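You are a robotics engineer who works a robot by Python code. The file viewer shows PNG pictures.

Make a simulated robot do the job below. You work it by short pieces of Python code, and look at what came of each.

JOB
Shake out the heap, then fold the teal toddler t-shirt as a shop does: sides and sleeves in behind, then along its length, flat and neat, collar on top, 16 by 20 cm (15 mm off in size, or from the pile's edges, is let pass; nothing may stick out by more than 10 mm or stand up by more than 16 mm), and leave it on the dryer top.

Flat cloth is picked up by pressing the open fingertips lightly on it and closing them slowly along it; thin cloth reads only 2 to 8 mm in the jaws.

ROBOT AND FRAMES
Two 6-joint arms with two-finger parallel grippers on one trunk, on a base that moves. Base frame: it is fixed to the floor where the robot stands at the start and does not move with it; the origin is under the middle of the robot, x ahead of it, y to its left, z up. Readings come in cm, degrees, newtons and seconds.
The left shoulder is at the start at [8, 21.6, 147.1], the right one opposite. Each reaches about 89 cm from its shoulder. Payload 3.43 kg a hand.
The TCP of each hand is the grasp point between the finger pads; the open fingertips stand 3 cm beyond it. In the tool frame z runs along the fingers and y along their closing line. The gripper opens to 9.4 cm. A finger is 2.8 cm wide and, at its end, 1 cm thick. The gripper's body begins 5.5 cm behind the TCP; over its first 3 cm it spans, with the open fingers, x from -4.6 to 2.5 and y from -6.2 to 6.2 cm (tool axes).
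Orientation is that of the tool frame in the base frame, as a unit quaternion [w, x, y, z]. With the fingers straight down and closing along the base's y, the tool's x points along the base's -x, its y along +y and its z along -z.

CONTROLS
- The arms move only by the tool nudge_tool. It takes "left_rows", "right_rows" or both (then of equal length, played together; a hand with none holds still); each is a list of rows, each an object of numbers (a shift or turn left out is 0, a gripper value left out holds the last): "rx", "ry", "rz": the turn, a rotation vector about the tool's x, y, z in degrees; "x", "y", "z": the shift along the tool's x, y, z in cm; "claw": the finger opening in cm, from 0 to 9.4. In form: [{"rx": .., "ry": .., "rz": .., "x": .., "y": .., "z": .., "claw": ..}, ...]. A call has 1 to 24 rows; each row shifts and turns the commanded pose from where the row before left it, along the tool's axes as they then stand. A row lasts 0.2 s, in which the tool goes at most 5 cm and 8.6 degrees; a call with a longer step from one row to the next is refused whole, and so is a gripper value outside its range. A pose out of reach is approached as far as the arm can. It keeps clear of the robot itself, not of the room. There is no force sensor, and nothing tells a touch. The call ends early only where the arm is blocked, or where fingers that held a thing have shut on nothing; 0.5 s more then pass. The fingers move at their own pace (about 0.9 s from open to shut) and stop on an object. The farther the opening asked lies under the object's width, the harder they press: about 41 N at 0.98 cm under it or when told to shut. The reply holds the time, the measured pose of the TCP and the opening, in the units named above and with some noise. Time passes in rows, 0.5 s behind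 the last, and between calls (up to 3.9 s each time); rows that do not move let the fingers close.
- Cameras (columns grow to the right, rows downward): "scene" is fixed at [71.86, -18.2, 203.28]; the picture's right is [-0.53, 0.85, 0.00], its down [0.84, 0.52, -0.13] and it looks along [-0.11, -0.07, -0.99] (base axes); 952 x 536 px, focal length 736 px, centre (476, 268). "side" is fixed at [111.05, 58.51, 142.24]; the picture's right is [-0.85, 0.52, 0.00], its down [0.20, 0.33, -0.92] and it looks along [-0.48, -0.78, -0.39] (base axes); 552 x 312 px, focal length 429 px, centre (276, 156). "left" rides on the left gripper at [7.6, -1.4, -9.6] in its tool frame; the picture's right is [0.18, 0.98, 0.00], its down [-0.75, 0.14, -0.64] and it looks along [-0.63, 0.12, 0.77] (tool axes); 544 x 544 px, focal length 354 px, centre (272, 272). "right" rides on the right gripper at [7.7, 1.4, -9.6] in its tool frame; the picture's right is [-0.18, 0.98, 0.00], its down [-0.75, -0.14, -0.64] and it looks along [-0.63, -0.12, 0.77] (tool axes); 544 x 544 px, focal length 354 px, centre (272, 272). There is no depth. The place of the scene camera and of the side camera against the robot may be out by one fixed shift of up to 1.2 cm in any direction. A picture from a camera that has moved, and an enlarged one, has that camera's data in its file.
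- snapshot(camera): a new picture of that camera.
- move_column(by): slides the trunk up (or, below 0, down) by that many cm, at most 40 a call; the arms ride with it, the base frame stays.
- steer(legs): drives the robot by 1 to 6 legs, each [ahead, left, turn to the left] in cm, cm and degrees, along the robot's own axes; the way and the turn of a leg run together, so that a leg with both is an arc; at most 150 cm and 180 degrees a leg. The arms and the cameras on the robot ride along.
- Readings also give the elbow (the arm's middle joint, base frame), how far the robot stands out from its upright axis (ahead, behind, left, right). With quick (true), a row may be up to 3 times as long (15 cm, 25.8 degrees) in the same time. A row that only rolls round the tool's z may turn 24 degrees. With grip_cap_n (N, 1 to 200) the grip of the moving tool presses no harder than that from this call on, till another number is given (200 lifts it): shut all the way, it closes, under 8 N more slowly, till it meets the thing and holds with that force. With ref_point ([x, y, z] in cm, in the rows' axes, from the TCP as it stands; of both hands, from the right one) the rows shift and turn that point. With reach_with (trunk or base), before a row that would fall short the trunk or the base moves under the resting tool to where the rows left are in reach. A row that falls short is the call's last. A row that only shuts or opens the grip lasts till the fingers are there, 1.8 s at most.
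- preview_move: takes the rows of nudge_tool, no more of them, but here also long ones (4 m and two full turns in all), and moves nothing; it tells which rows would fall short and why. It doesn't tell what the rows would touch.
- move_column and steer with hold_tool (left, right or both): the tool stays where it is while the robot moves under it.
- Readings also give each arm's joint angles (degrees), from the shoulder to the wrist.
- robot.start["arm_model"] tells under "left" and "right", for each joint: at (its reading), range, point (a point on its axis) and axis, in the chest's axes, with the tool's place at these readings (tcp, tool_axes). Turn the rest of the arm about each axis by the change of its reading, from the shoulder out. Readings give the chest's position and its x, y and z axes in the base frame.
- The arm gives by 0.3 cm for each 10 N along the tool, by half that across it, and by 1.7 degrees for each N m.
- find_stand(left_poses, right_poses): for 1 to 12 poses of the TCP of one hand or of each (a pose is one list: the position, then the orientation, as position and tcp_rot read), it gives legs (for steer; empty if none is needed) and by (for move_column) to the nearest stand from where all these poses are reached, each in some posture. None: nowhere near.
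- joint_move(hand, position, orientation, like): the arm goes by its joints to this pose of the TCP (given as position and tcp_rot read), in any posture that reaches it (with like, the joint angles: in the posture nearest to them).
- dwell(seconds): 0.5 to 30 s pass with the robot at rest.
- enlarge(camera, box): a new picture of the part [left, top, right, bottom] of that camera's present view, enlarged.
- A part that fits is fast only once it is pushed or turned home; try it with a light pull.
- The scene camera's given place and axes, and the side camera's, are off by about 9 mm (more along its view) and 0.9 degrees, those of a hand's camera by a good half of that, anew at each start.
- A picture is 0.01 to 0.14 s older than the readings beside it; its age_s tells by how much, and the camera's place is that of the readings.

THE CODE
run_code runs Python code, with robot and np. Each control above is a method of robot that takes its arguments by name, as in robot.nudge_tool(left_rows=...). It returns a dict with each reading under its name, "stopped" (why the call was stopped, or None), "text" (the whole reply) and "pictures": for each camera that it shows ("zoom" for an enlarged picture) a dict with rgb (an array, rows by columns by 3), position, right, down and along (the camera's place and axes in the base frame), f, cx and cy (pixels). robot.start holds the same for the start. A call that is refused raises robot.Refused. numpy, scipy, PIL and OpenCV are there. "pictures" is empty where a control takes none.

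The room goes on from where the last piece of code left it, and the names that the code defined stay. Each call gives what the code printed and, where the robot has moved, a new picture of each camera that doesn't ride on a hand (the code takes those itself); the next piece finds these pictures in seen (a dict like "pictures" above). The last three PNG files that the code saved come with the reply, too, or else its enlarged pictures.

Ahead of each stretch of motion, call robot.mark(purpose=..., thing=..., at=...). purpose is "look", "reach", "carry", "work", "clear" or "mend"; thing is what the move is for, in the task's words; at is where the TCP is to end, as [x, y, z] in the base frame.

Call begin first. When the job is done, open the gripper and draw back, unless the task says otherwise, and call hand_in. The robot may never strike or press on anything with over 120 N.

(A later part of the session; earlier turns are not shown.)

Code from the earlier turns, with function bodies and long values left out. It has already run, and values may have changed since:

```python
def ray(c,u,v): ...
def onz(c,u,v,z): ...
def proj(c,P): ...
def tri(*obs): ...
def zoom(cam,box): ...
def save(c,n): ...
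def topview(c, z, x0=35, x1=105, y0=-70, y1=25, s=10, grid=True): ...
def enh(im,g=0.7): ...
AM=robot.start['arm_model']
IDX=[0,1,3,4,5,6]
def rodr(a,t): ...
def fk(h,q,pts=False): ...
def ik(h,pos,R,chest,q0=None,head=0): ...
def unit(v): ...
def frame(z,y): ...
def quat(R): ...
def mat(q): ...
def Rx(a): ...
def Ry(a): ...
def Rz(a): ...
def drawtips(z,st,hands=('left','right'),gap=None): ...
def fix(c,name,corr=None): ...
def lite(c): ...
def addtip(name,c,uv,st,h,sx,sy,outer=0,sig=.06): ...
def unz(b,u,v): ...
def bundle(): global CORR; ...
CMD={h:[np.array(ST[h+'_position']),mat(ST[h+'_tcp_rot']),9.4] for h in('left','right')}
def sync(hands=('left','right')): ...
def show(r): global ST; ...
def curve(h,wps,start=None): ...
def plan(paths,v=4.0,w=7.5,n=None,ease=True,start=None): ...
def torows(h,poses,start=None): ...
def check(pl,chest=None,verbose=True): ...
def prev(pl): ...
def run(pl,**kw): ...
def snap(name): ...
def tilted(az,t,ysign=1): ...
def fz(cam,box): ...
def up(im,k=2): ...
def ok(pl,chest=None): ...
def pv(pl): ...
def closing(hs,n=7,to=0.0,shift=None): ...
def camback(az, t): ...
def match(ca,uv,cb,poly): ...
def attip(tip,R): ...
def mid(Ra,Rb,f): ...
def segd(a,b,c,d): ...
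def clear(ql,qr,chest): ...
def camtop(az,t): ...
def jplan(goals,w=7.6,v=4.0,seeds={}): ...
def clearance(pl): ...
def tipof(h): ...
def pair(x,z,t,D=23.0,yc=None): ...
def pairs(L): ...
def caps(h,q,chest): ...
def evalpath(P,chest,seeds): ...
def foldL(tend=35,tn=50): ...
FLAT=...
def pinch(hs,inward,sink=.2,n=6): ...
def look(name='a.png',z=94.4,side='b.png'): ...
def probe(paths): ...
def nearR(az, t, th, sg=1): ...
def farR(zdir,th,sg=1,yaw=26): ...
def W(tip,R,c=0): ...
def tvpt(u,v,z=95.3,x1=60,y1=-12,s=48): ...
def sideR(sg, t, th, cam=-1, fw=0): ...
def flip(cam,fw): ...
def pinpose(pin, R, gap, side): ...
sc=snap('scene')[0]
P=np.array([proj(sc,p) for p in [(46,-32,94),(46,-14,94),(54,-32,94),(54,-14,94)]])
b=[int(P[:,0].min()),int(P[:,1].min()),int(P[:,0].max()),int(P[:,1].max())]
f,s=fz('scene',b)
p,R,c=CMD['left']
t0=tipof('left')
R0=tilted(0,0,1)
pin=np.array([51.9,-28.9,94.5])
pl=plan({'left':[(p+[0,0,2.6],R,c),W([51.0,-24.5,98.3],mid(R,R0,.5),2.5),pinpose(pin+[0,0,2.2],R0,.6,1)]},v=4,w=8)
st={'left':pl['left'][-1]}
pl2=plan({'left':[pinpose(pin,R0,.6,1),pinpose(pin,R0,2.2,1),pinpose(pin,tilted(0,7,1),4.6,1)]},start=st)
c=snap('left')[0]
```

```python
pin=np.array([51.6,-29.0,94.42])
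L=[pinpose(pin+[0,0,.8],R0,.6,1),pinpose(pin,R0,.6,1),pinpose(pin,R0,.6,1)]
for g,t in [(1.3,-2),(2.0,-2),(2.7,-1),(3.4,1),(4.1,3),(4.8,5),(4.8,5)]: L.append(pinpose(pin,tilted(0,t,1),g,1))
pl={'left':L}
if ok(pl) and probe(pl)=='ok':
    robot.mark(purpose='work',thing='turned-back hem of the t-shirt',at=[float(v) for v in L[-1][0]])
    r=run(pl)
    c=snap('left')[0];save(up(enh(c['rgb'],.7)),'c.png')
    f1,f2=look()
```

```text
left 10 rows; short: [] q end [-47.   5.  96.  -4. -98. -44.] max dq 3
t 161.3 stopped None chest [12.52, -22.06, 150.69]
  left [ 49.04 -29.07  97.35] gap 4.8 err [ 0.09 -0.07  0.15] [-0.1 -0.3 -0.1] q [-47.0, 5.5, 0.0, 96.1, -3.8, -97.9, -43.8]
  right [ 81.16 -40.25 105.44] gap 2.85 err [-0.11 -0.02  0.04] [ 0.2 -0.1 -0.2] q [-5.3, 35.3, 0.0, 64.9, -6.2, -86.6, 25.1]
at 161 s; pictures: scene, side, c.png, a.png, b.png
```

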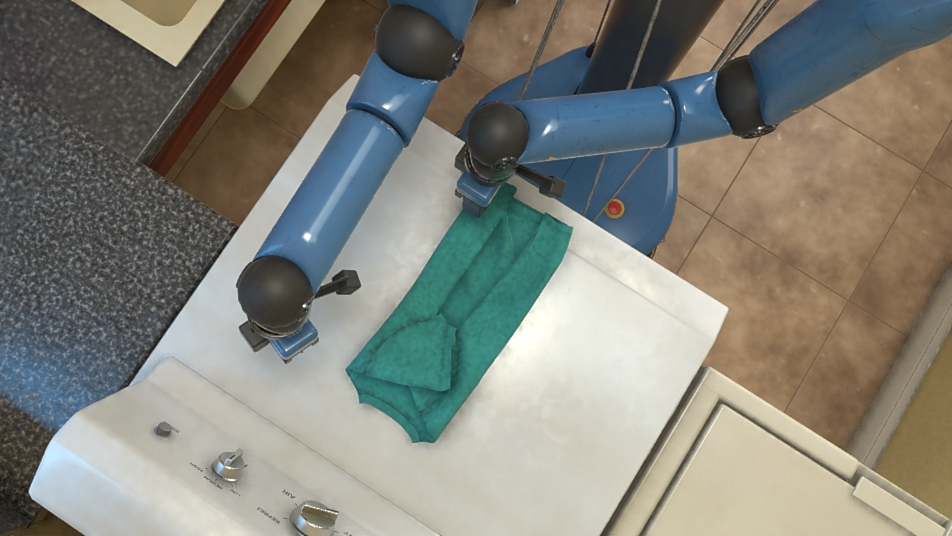

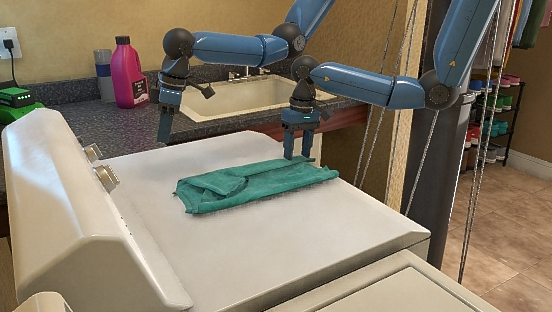

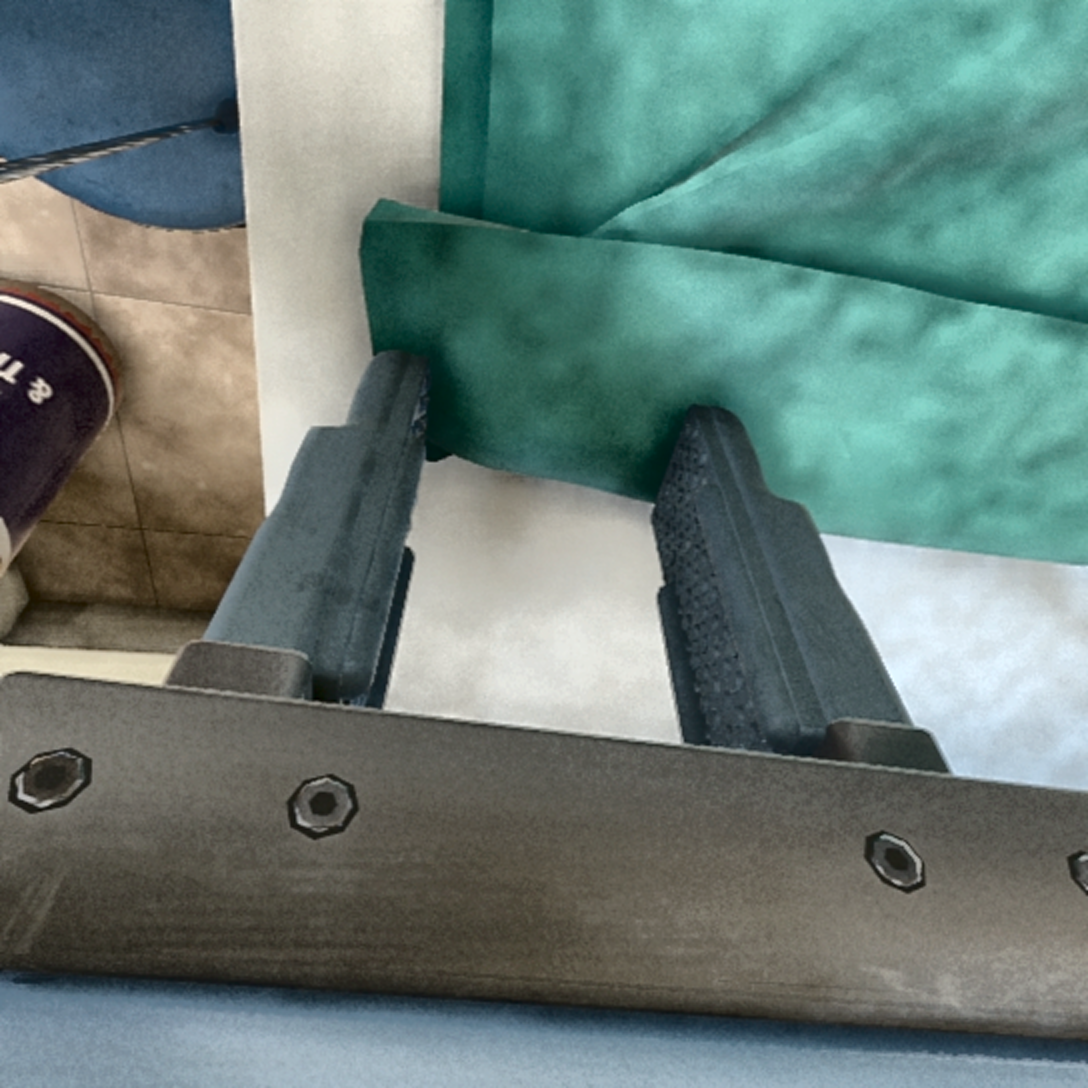

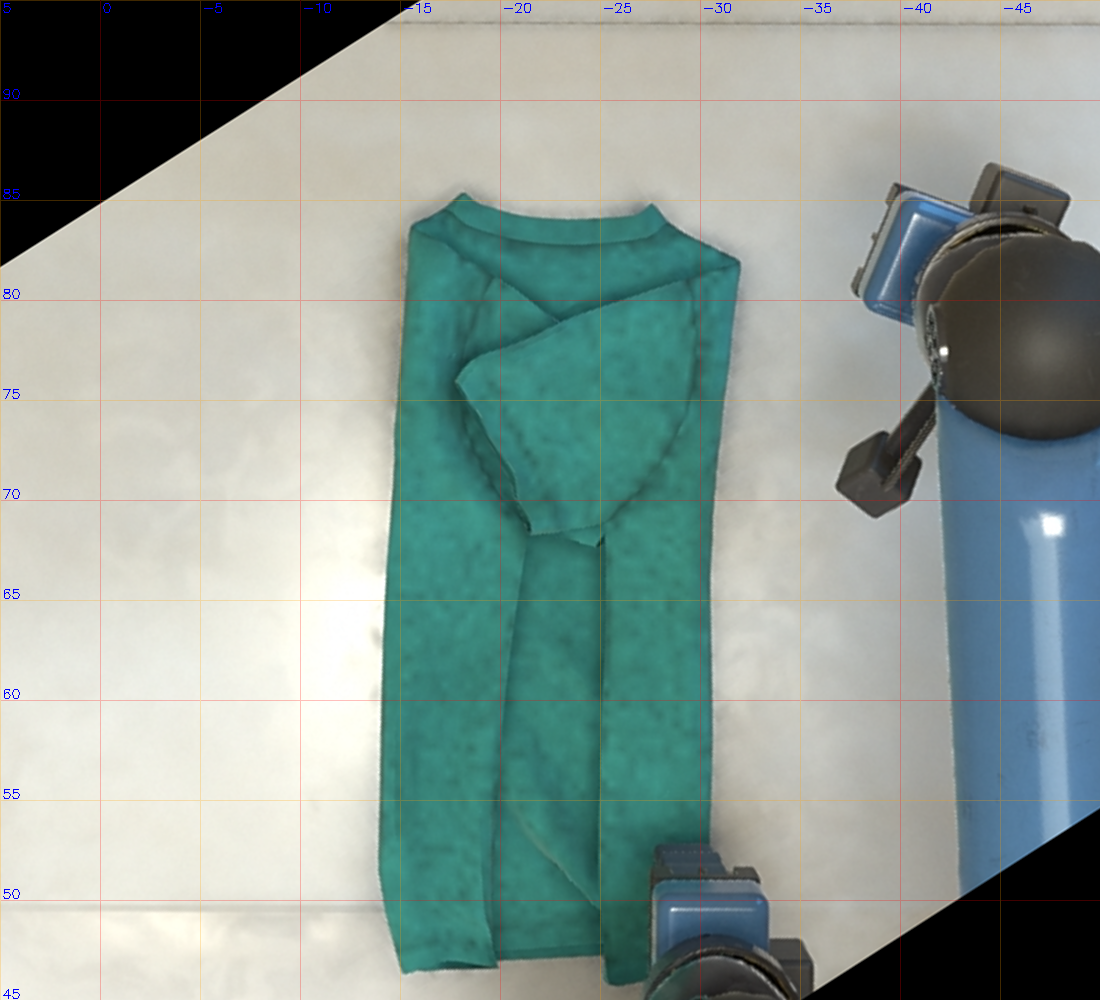

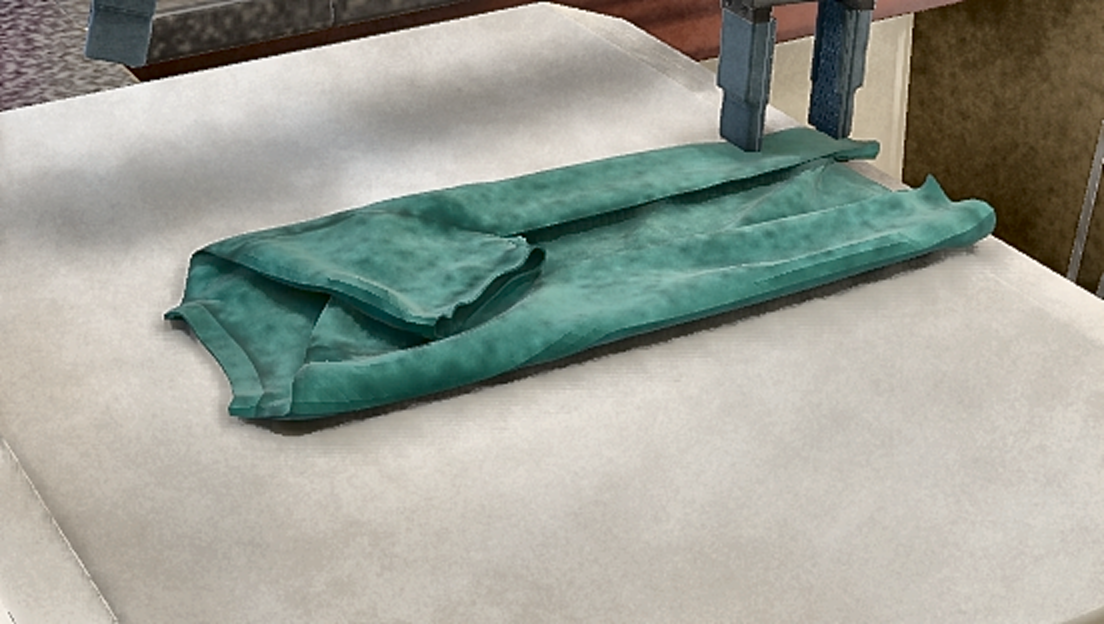

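```python
import os,glob
names=[k for k,v in list(globals().items()) if isinstance(v,dict) and 'rgb' in v]
print(names)
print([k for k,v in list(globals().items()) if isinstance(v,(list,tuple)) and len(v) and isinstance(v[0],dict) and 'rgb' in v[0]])
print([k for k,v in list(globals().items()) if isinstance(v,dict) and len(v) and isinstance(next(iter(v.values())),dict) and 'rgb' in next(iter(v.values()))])
print(glob.glob('*.png'))
f,s=fz('side',[270,150,350,195]);save(up(enh(f['rgb'],.7)),'b.png')
f,s=fz('scene',[450,160,590,280]);save(topview(f,94.4,x0=44,x1=58,y0=-33,y1=-12,s=50),'a.png')
```

```text
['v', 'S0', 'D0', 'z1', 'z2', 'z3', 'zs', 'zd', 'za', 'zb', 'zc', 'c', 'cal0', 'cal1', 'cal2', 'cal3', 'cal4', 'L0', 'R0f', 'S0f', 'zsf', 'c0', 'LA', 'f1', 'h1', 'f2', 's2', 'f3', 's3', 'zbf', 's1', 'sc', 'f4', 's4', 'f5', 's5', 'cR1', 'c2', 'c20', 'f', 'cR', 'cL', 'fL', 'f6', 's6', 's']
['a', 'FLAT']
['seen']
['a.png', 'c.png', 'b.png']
at 161 s; pictures: b.png, a.png
```

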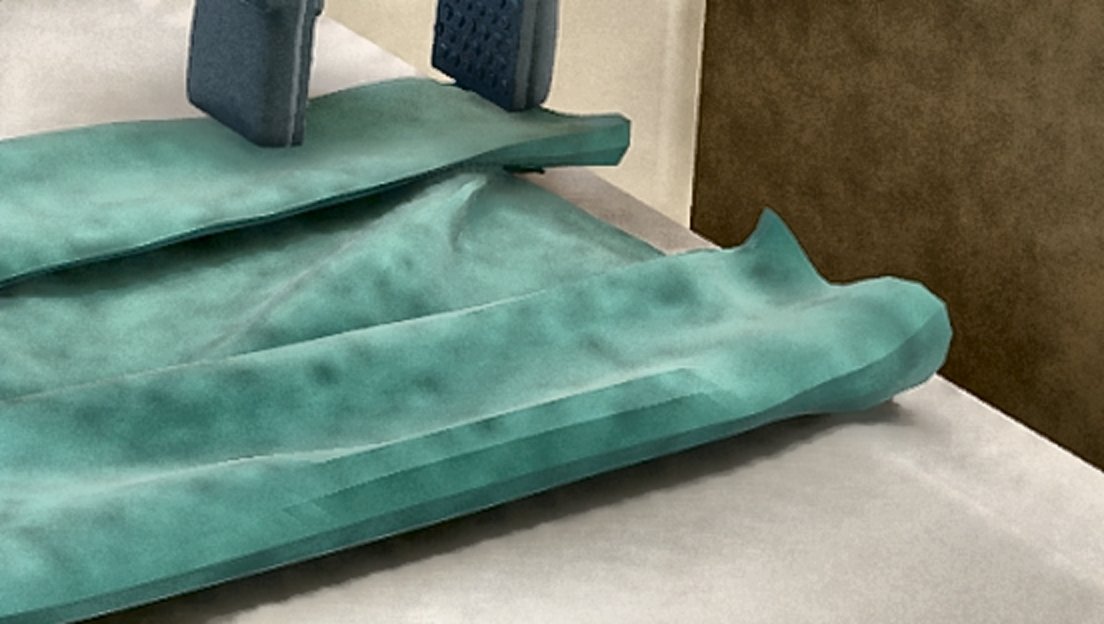

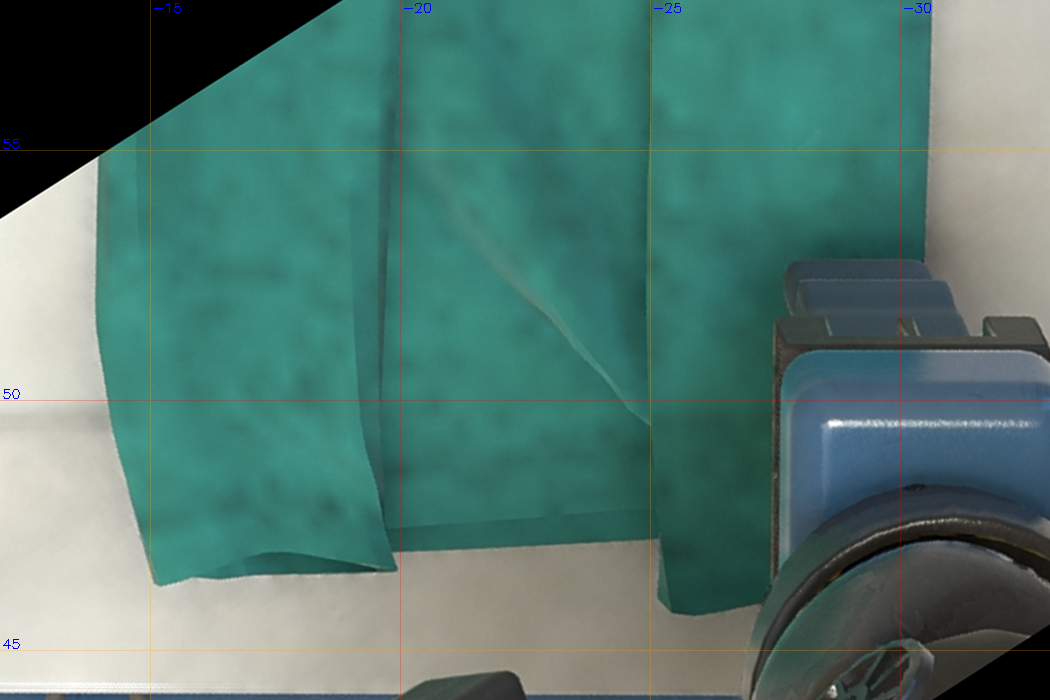

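```python
print(len(FLAT))
save(topview(FLAT[0],94.2,x0=45,x1=95,y0=-50,y1=5,s=20),'a.png')
save(up(enh(FLAT[1]['rgb'],.7)),'b.png')
```

```text
2
at 161 s; pictures: a.png, b.png
```

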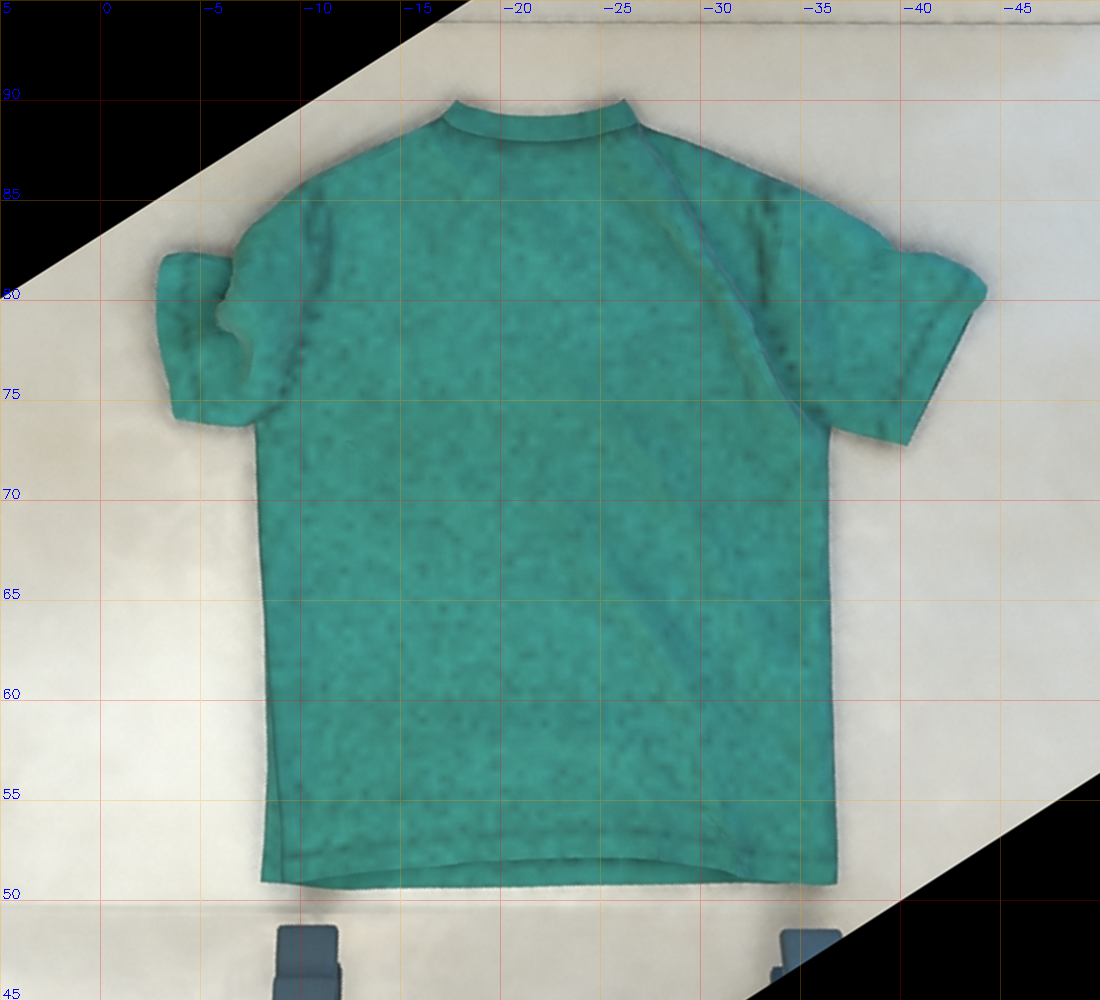

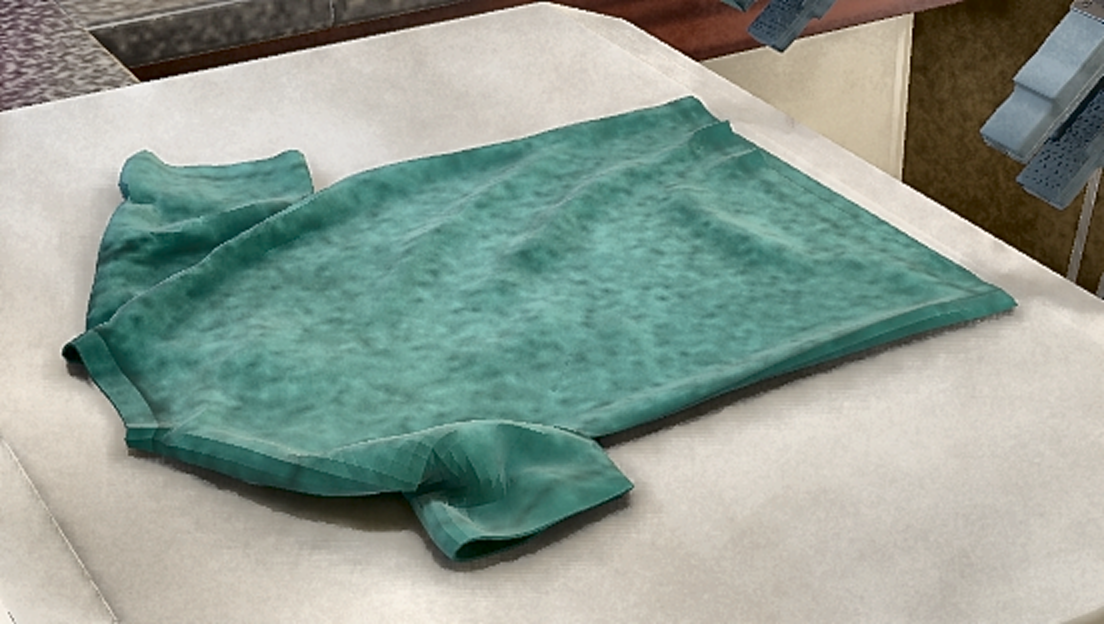

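```python
def foldpath(fw,dx=0,cy=-22.3,half=6.3,keys=None):
    keys=keys or [(80,94.3,20,0),(85.5,95.2,30,0),(83,99,55,35),(77.5,104.5,78,72),(71.5,109,85,92),(66,105.5,82,112),(61.5,101,70,148),(58.5,97.8,58,178),(57,97.2,55,180)]
    return {h:[W([x+dx,cy+sg*half,z],sideR(sg,t,th,-1,fw),0) for x,z,t,th in keys] for h,sg in(('left',1),('right',-1))}
for fw in (0,8,15):
    P=foldpath(fw);st={h:P[h][0] for h in P}
    pl=plan({h:P[h][1:] for h in P},start=st,w=8)
    for cz in (150.7,144,138,132):
        out=[]
        for h in pl:
            q=ik(h,st[h][0],st[h][1],np.array([12.55,-22.07,cz]))[0];Q=[];E=[]
            for p,R,c in pl[h]:
                q,e=ik(h,p,R,np.array([12.55,-22.07,cz]),q);Q.append(q);E.append(e)
            Q=np.array(Q);out.append((h,round(max(E),2),Q.min(0).round(0).tolist(),Q.max(0).round(0).tolist(),np.abs(np.diff(Q,axis=0)).max().round(0)))
        print(fw,cz,len(pl['left']),out[0]);print('        ',out[1])
print([AM['left']['range'][i] for i in IDX])
```

```text
0 150.7 28 ('left', 4.15, [-6.0, 1.0, 12.0, 26.0, -98.0, -172.0], [10.0, 55.0, 93.0, 83.0, -61.0, -4.0], np.float64(24.0))
         ('right', 4.13, [-5.0, 1.0, 12.0, 26.0, -99.0, -172.0], [10.0, 55.0, 93.0, 83.0, -61.0, -5.0], np.float64(25.0))
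0 144 28 ('left', 1.89, [-5.0, 2.0, 12.0, 25.0, -102.0, -172.0], [10.0, 60.0, 100.0, 85.0, -70.0, -2.0], np.float64(14.0))
         ('right', 1.87, [-5.0, 2.0, 12.0, 25.0, -102.0, -172.0], [10.0, 60.0, 101.0, 85.0, -70.0, -3.0], np.float64(14.0))
0 138 28 ('left', 0.29, [-5.0, 3.0, 12.0, 24.0, -107.0, -164.0], [10.0, 65.0, 109.0, 87.0, -77.0, 6.0], np.float64(28.0))
         ('right', 0.27, [-5.0, 4.0, 12.0, 24.0, -108.0, -165.0], [10.0, 65.0, 109.0, 87.0, -77.0, 6.0], np.float64(28.0))
0 132 28 ('left', 0.0, [-5.0, 7.0, 35.0, 24.0, -113.0, -155.0], [10.0, 59.0, 116.0, 89.0, -92.0, 10.0], np.float64(16.0))
         ('right', 0.0, [-5.0, 7.0, 35.0, 24.0, -113.0, -155.0], [10.0, 59.0, 116.0, 89.0, -92.0, 10.0], np.float64(16.0))
8 150.7 28 ('left', 3.11, [-6.0, -3.0, 12.0, 26.0, -92.0, -172.0], [10.0, 54.0, 97.0, 85.0, -58.0, -4.0], np.float64(21.0))
         ('right', 3.09, [-5.0, -3.0, 12.0, 26.0, -92.0, -172.0], [11.0, 54.0, 97.0, 85.0, -59.0, -5.0], np.float64(23.0))
8 144 28 ('left', 0.8, [-6.0, -2.0, 12.0, 24.0, -95.0, -172.0], [10.0, 60.0, 105.0, 85.0, -67.0, 2.0], np.float64(20.0))
         ('right', 0.78, [-5.0, -2.0, 12.0, 24.0, -96.0, -172.0], [11.0, 60.0, 105.0, 85.0, -68.0, 2.0], np.float64(20.0))
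8 138 28 ('left', 0.0, [-6.0, -1.0, 34.0, 23.0, -101.0, -165.0], [10.0, 55.0, 114.0, 85.0, -83.0, 8.0], np.float64(14.0))
         ('right', 0.0, [-5.0, -1.0, 34.0, 23.0, -102.0, -165.0], [11.0, 55.0, 113.0, 86.0, -83.0, 7.0], np.float64(14.0))
8 132 28 ('left', 0.0, [-6.0, 3.0, 46.0, 24.0, -107.0, -155.0], [10.0, 54.0, 121.0, 86.0, -92.0, 11.0], np.float64(11.0))
         ('right', 0.0, [-5.0, 3.0, 46.0, 24.0, -108.0, -155.0], [11.0, 54.0, 121.0, 86.0, -93.0, 11.0], np.float64(11.0))
15 150.7 28 ('left', 2.75, [-6.0, -6.0, 12.0, 26.0, -85.0, -172.0], [10.0, 54.0, 100.0, 85.0, -56.0, -4.0], np.float64(14.0))
         ('right', 2.88, [-6.0, -6.0, 12.0, 26.0, -86.0, -172.0], [11.0, 54.0, 101.0, 85.0, -56.0, -5.0], np.float64(14.0))
15 144 28 ('left', 0.37, [-6.0, -6.0, 21.0, 23.0, -90.0, -172.0], [10.0, 55.0, 109.0, 83.0, -69.0, 4.0], np.float64(19.0))
         ('right', 0.49, [-6.0, -6.0, 22.0, 23.0, -90.0, -172.0], [11.0, 55.0, 109.0, 84.0, -69.0, 4.0], np.float64(19.0))
15 138 28 ('left', 0.0, [-6.0, -4.0, 44.0, 22.0, -96.0, -165.0], [10.0, 50.0, 117.0, 83.0, -83.0, 9.0], np.float64(10.0))
         ('right', 0.0, [-6.0, -4.0, 44.0, 22.0, -97.0, -165.0], [11.0, 50.0, 117.0, 83.0, -84.0, 8.0], np.float64(10.0))
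15 132 28 ('left', 0.0, [-6.0, -1.0, 53.0, 23.0, -102.0, -155.0], [10.0, 50.0, 125.0, 82.0, -87.0, 12.0], np.float64(8.0))
         ('right', 0.0, [-6.0, -0.0, 54.0, 23.0, -103.0, -155.0], [11.0, 50.0, 125.0, 83.0, -87.0, 12.0], np.float64(8.0))
[[-107.0, 107.0], [-66.0, 124.0], [2.0, 147.0], [-164.0, 164.0], [-115.0, 115.0], [-172.0, 172.0]]
at 161 s; pictures: none, as the robot has not moved
```

```python
CH=np.array([12.55,-22.07,135.7])
keys=[(80,94.3,20,0,0),(85.5,95.2,28,0,0),(83,99,52,35,6),(77.5,104.5,76,72,9),(71.5,109,85,92,6),(66,105.5,82,112,3),(61.5,101,70,148,0),(58.5,97.8,58,178,0),(57,97.2,55,180,0)]
def fp(keys,cy=-22.3,half=6.3): return {h:[W([x,cy+sg*half,z],sideR(sg,t,th,-1,fw),0) for x,z,t,th,fw in keys] for h,sg in(('left',1),('right',-1))}
P=fp(keys);st={h:P[h][0] for h in P};pl=plan({h:P[h][1:] for h in P},start=st,w=8)
for h in pl:
    q=ik(h,st[h][0],st[h][1],CH)[0];Q=[];E=[]
    for p,R,c in pl[h]:
        q,e=ik(h,p,R,CH,q);Q.append(q);E.append(e)
    Q=np.array(Q);print(h,round(max(E),2),Q.min(0).round(0),Q.max(0).round(0),np.abs(np.diff(Q,axis=0)).max().round(0))
# approach
RL=sideR(1,10,0);RR=sideR(-1,10,0)
p,R,c=CMD['left']
hl=W([80.3,-15.6,98.6],RL,3.2);hr=W([79.5,-31.5,98.6],RR,3.2)
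pr,Rr,cr=CMD['right']
paths={'left':[(p+[0,0,3],R,c),W([62,-22,101],mid(R,RL,.55),4),W([76,-16,100.5],mid(R,RL,.95),3.2),hl],
       'right':[(pr,Rr,cr),W([82,-38,102],mid(Rr,RR,.3),3),W([80.2,-33.5,100],mid(Rr,RR,.85),3.2),hr]}
pl=plan(paths,v=4.2,w=8)
print(ok(pl),probe(pl),clearance(pl))
```

```text
left 0.0 [  -6.    5.   25.   23. -109. -161.] [ 10.  61. 112.  86. -85.   8.] 20.0
right 0.0 [  -5.    5.   26.   23. -110. -161.] [ 11.  61. 112.  86. -85.   8.] 20.0
left 14 rows; short: [] q end [-10.  49.  32.  10. -80.   9.] max dq 16
right 14 rows; short: [] q end [ -8.  45.  41.  10. -85.   7.] max dq 4
True ok [3.4, 3.6, 4.6, 5.7, 7.0, 8.4, 9.8, 10.0, 9.4, 9.5, 9.1, 7.3, 5.6, 5.1]
at 161 s; pictures: scene, side
```

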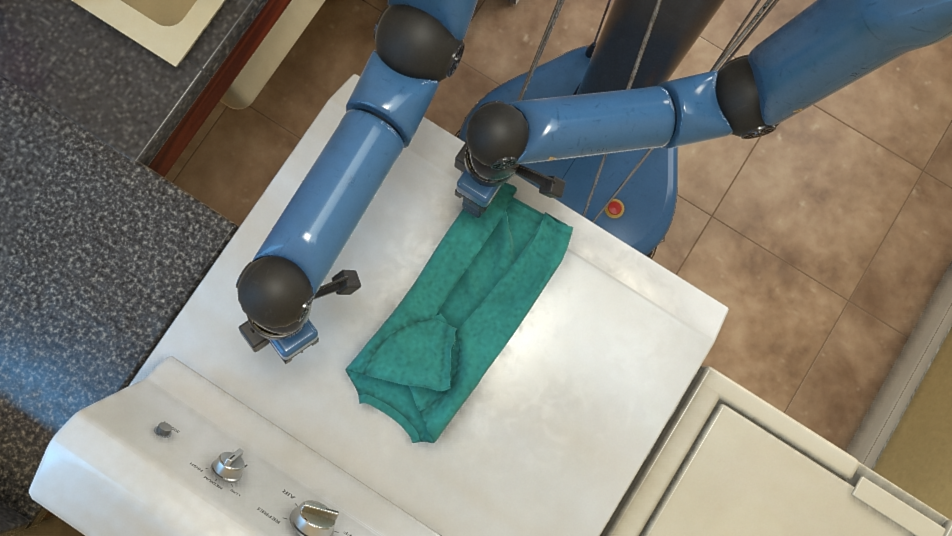

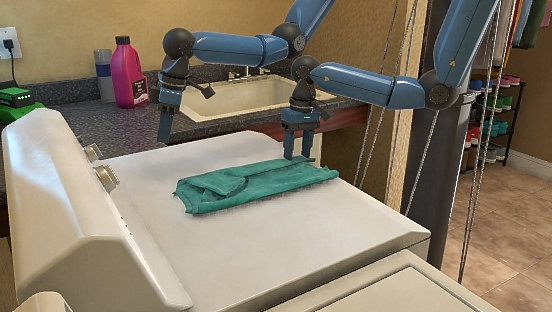

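```python
STRIP=(f1,f2)
robot.mark(purpose='reach',thing='shoulders of the t-shirt',at=[float(v) for v in hl[0]])
r=run(pl)
if not r['stopped']:
    r=robot.move_column(by=-15,hold_tool='both');print(r['text']);ST=r
    print({h:(CMD[h][0].round(2),ST[h+'_position']) for h in CMD})
cL=snap('left')[0];cR=snap('right')[0]
save(np.hstack([up(enh(cL['rgb'],.7)),up(enh(cR['rgb'],.7))]),'c.png')
f1,f2=look()
```

```text
t 164.8 stopped None chest [12.48, -22.07, 150.69]
  left [ 80.3  -15.1  101.74] gap 3.08 err [ 0.   -0.02  0.19] [-0.1  0.1 -0.1] q [-10.4, 49.4, 0.0, 32.8, 10.1, -80.6, 8.8]
  right [ 79.37 -32.09 101.67] gap 3.12 err [-0.13 -0.07  0.12] [-0.  -0.2 -0.2] q [-7.7, 44.0, 0.0, 43.0, 9.9, -85.5, 7.4]
time: 167.6
left_position: [80.34, -15.06, 101.75]
left_tcp_rot: [0.001, 0.001, 0.996, -0.088]
left_finger_gap: 3.08
left_joint angles: [-10.4, 48.5, 0.0, 61.4, 10.4, -107.6, 13.6]
left_elbow: [49.6, -5.8, 114.7]
right_position: [79.45, -32.03, 101.73]
right_tcp_rot: [0.002, 0.002, 0.996, 0.086]
right_finger_gap: 3.12
right_joint angles: [-7.8, 45.9, 0.0, 66.5, 10.5, -110.5, 11.9]
right_elbow: [48.8, -39.7, 113.3]
trunk travel left (down, up): [-68.8, 15.2]
robot x, y, heading: [12.34, -21.96, -0.2]
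stands out: [72.0, 41.0, 37.0, 37.0]
chest position: [12.56, -22.07, 135.86]
chest axes: [[1.0, 0.0, -0.0003], [0.0, 1.0, 0.0], [0.0003, 0.0, 1.0]]
{'left': (array([ 80.3 , -15.08, 101.55]), [80.34, -15.06, 101.75]), 'right': (array([ 79.5 , -32.02, 101.55]), [79.45, -32.03, 101.73])}
at 168 s; pictures: scene, side, a.png, b.png
```

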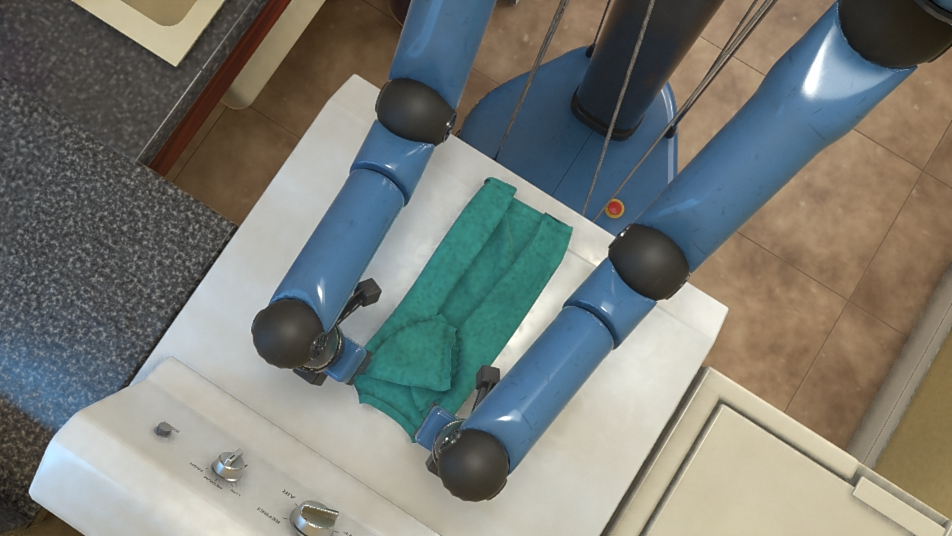

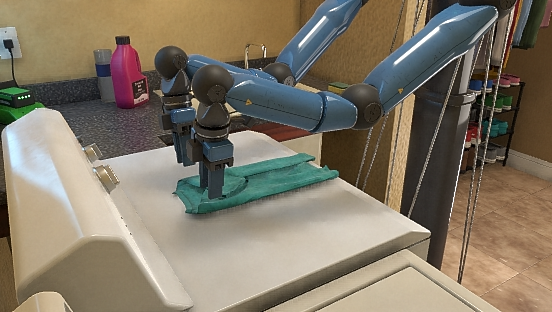

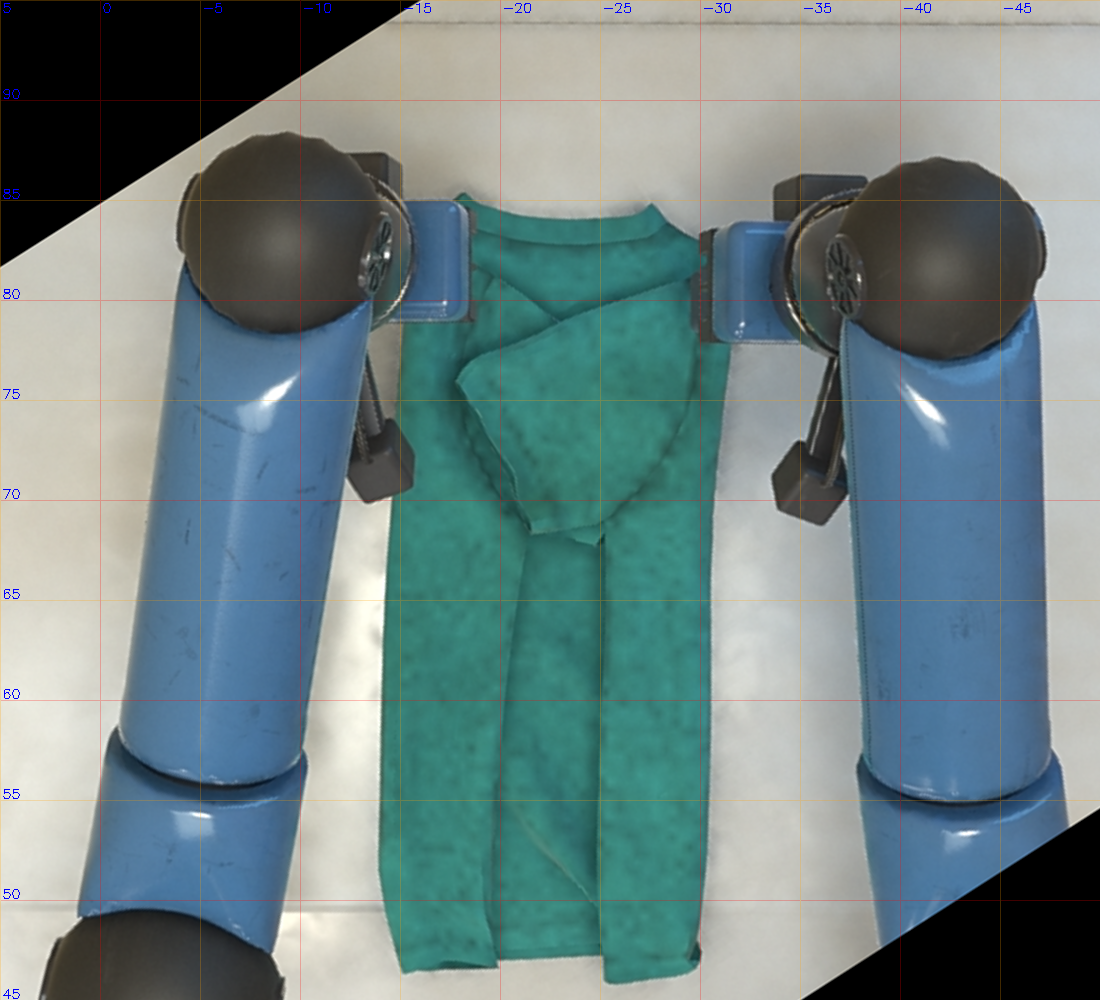

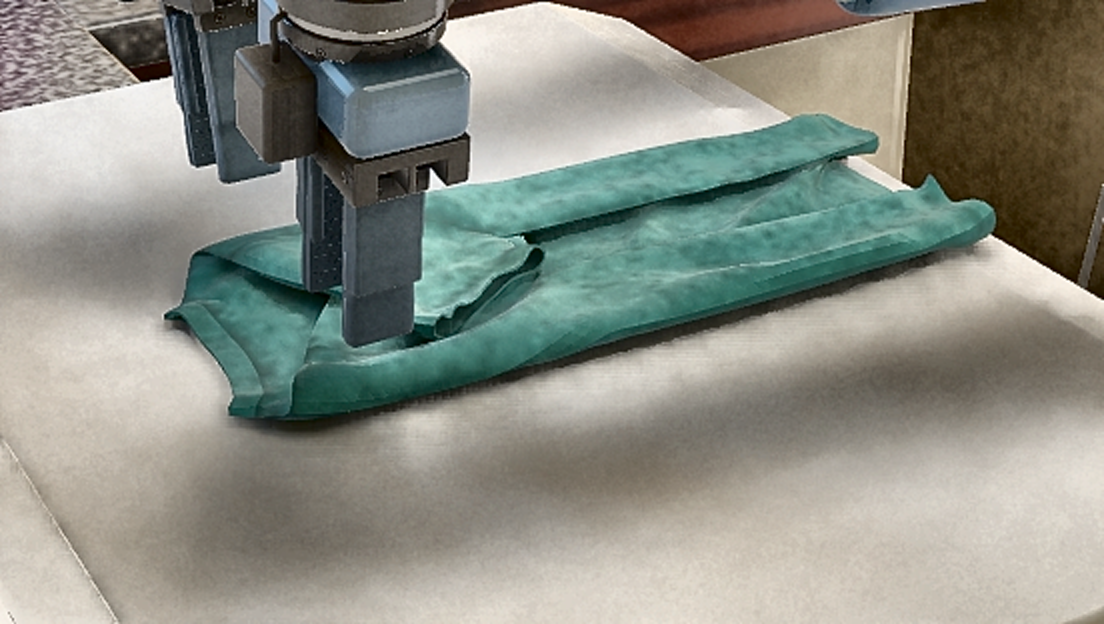

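```python
save(up(enh(cL['rgb'],.7)),'a.png');save(up(enh(cR['rgb'],.7)),'b.png')
a=topview(cL,94.8,x0=72,x1=88,y0=-24,y1=-11,s=40);b=topview(cR,94.8,x0=72,x1=88,y0=-36,y1=-23,s=40)
save(np.hstack([a,b]),'c.png')
```

```text
at 168 s; pictures: a.png, b.png, c.png
```

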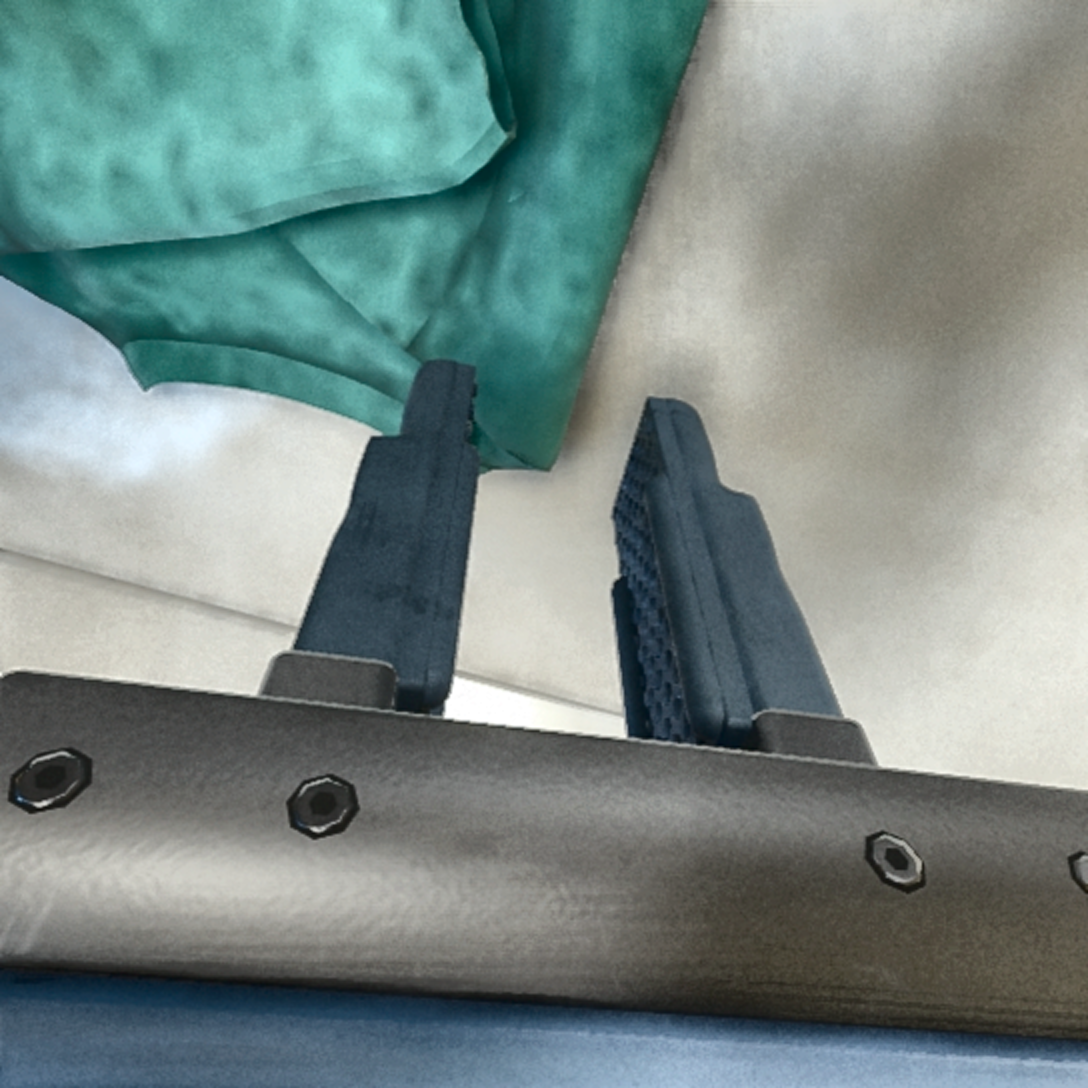

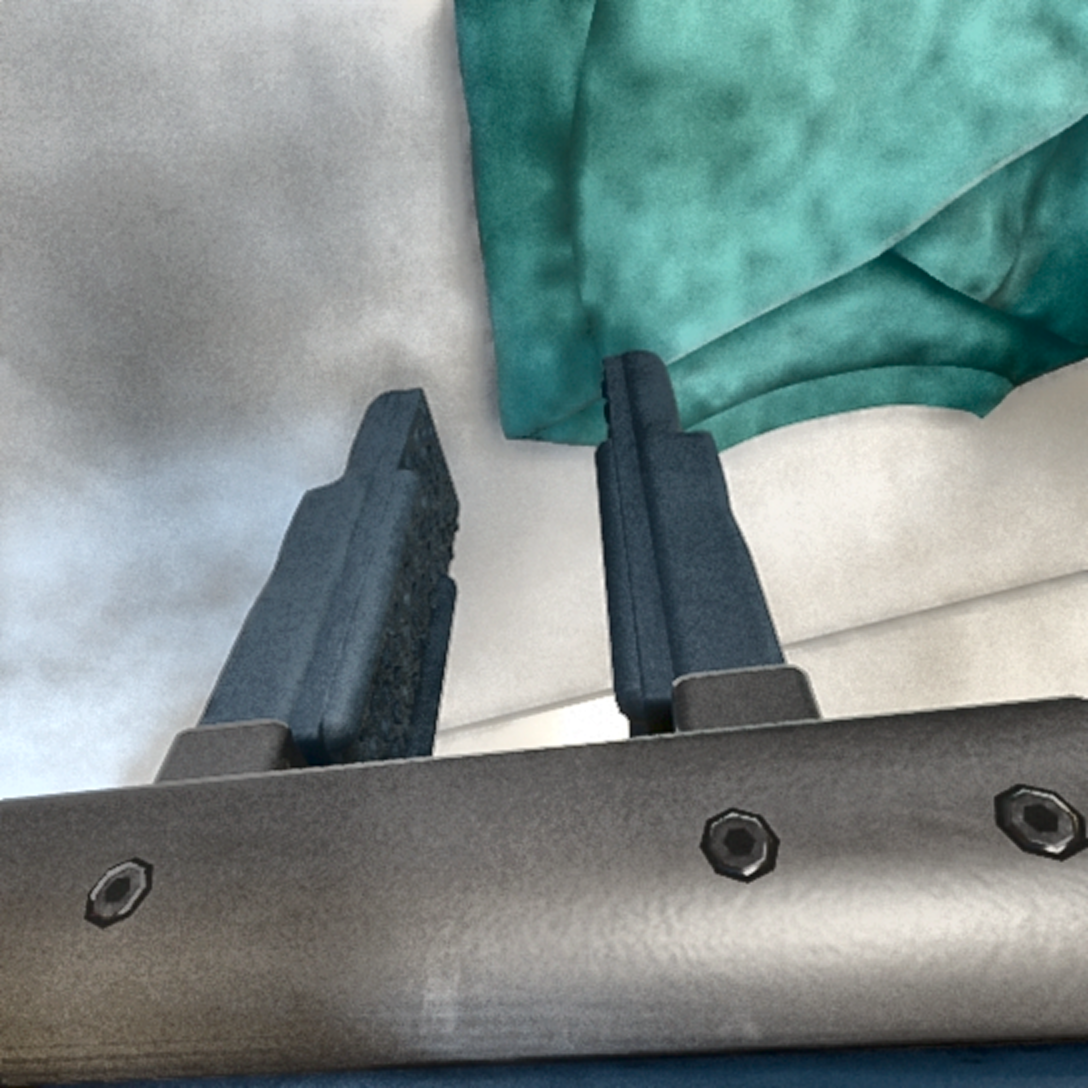

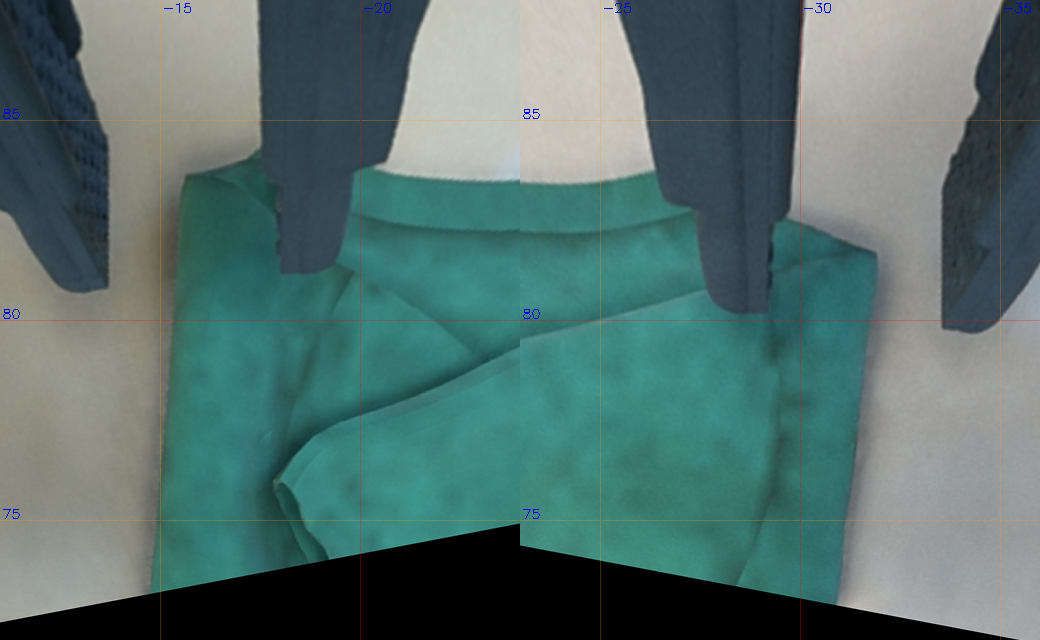

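```python
SG={'left':1,'right':-1};YAW={'left':-3.7,'right':-5.0}
PIN={'left':np.array([80.3,-17.35,94.32]),'right':np.array([79.4,-29.65,94.32])}
def gR(h,t): return Rz(YAW[h])@sideR(SG[h],t,0)
def gp(h,t,g,cmd,dz=0):
    R=gR(h,t);side=1 if R[1,1]*(-SG[h])>0 else -1
    p,R,_=pinpose(PIN[h]+[0,0,dz],R,g,side);return (p,R,cmd)
pl={}
for h in SG:
    L=[gp(h,9,3.1,3.1,3.2),gp(h,8,3.1,3.1,1.6),gp(h,8,3.1,3.1,.5),gp(h,8,3.1,3.1,0)]
    for t,g,cmd,dz in[(8,3.0,2.6,0),(9.5,2.55,2.1,0),(11.5,2.05,1.6,0),(14,1.55,1.1,0),(17,1.05,.55,-.03),(20,.7,0,-.06),(20,.65,0,-.06),(20,.65,0,-.06)]: L.append(gp(h,t,g,cmd,dz))
    pl[h]=L
    for p,R,c in (L[3],L[-1]): print(h,(p+3*R[:,2]).round(2))
print(ok(pl),probe(pl),clearance(pl))
if ok(pl) and probe(pl)=='ok':
    robot.mark(purpose='reach',thing='side folds at the shoulders of the t-shirt',at=[float(v) for v in pl['left'][-1][0]])
    r=run(pl)
    cL=snap('left')[0];cR=snap('right')[0]
    save(up(enh(cL['rgb'],.7)),'a.png');save(up(enh(cR['rgb'],.7)),'c.png')
    f2,s2=fz('side',[140,130,360,255]);save(up(enh(f2['rgb'],.7)),'b.png')
```

```text
left [ 80.4  -15.82  94.1 ]
left [ 80.32 -17.05  94.15]
right [ 79.27 -31.18  94.1 ]
right [ 79.37 -29.95  94.15]
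left 12 rows; short: [] q end [ -8.  47.  54.  20. -99.   8.] max dq 4
right 12 rows; short: [] q end [  -6.   42.   64.   20. -101.   15.] max dq 5
True ok [4.2, 3.8, 3.8, 3.8, 3.7, 3.8, 4.1, 4.6, 5.3, 6.2, 6.2, 6.2]
left 12 rows; short: [] q end [ -8.  47.  54.  20. -99.   8.] max dq 4
right 12 rows; short: [] q end [  -6.   42.   64.   20. -101.   15.] max dq 5
t 170.8 stopped None chest [12.51, -22.06, 135.87]
  left [ 80.44 -16.02  97.17] gap 0.35 err [0.05 0.   0.2 ] [-0.1 -0.3  0.1] q [-8.0, 46.9, 0.0, 54.5, 20.1, -98.8, 8.1]
  right [ 79.24 -31.08  97.1 ] gap 0.39 err [-0.04 -0.1   0.13] [-0.4 -0.  -0. ] q [-5.6, 41.6, 0.0, 64.4, 19.7, -101.5, 15.3]
at 171 s; pictures: scene, side, a.png, c.png, b.png
```

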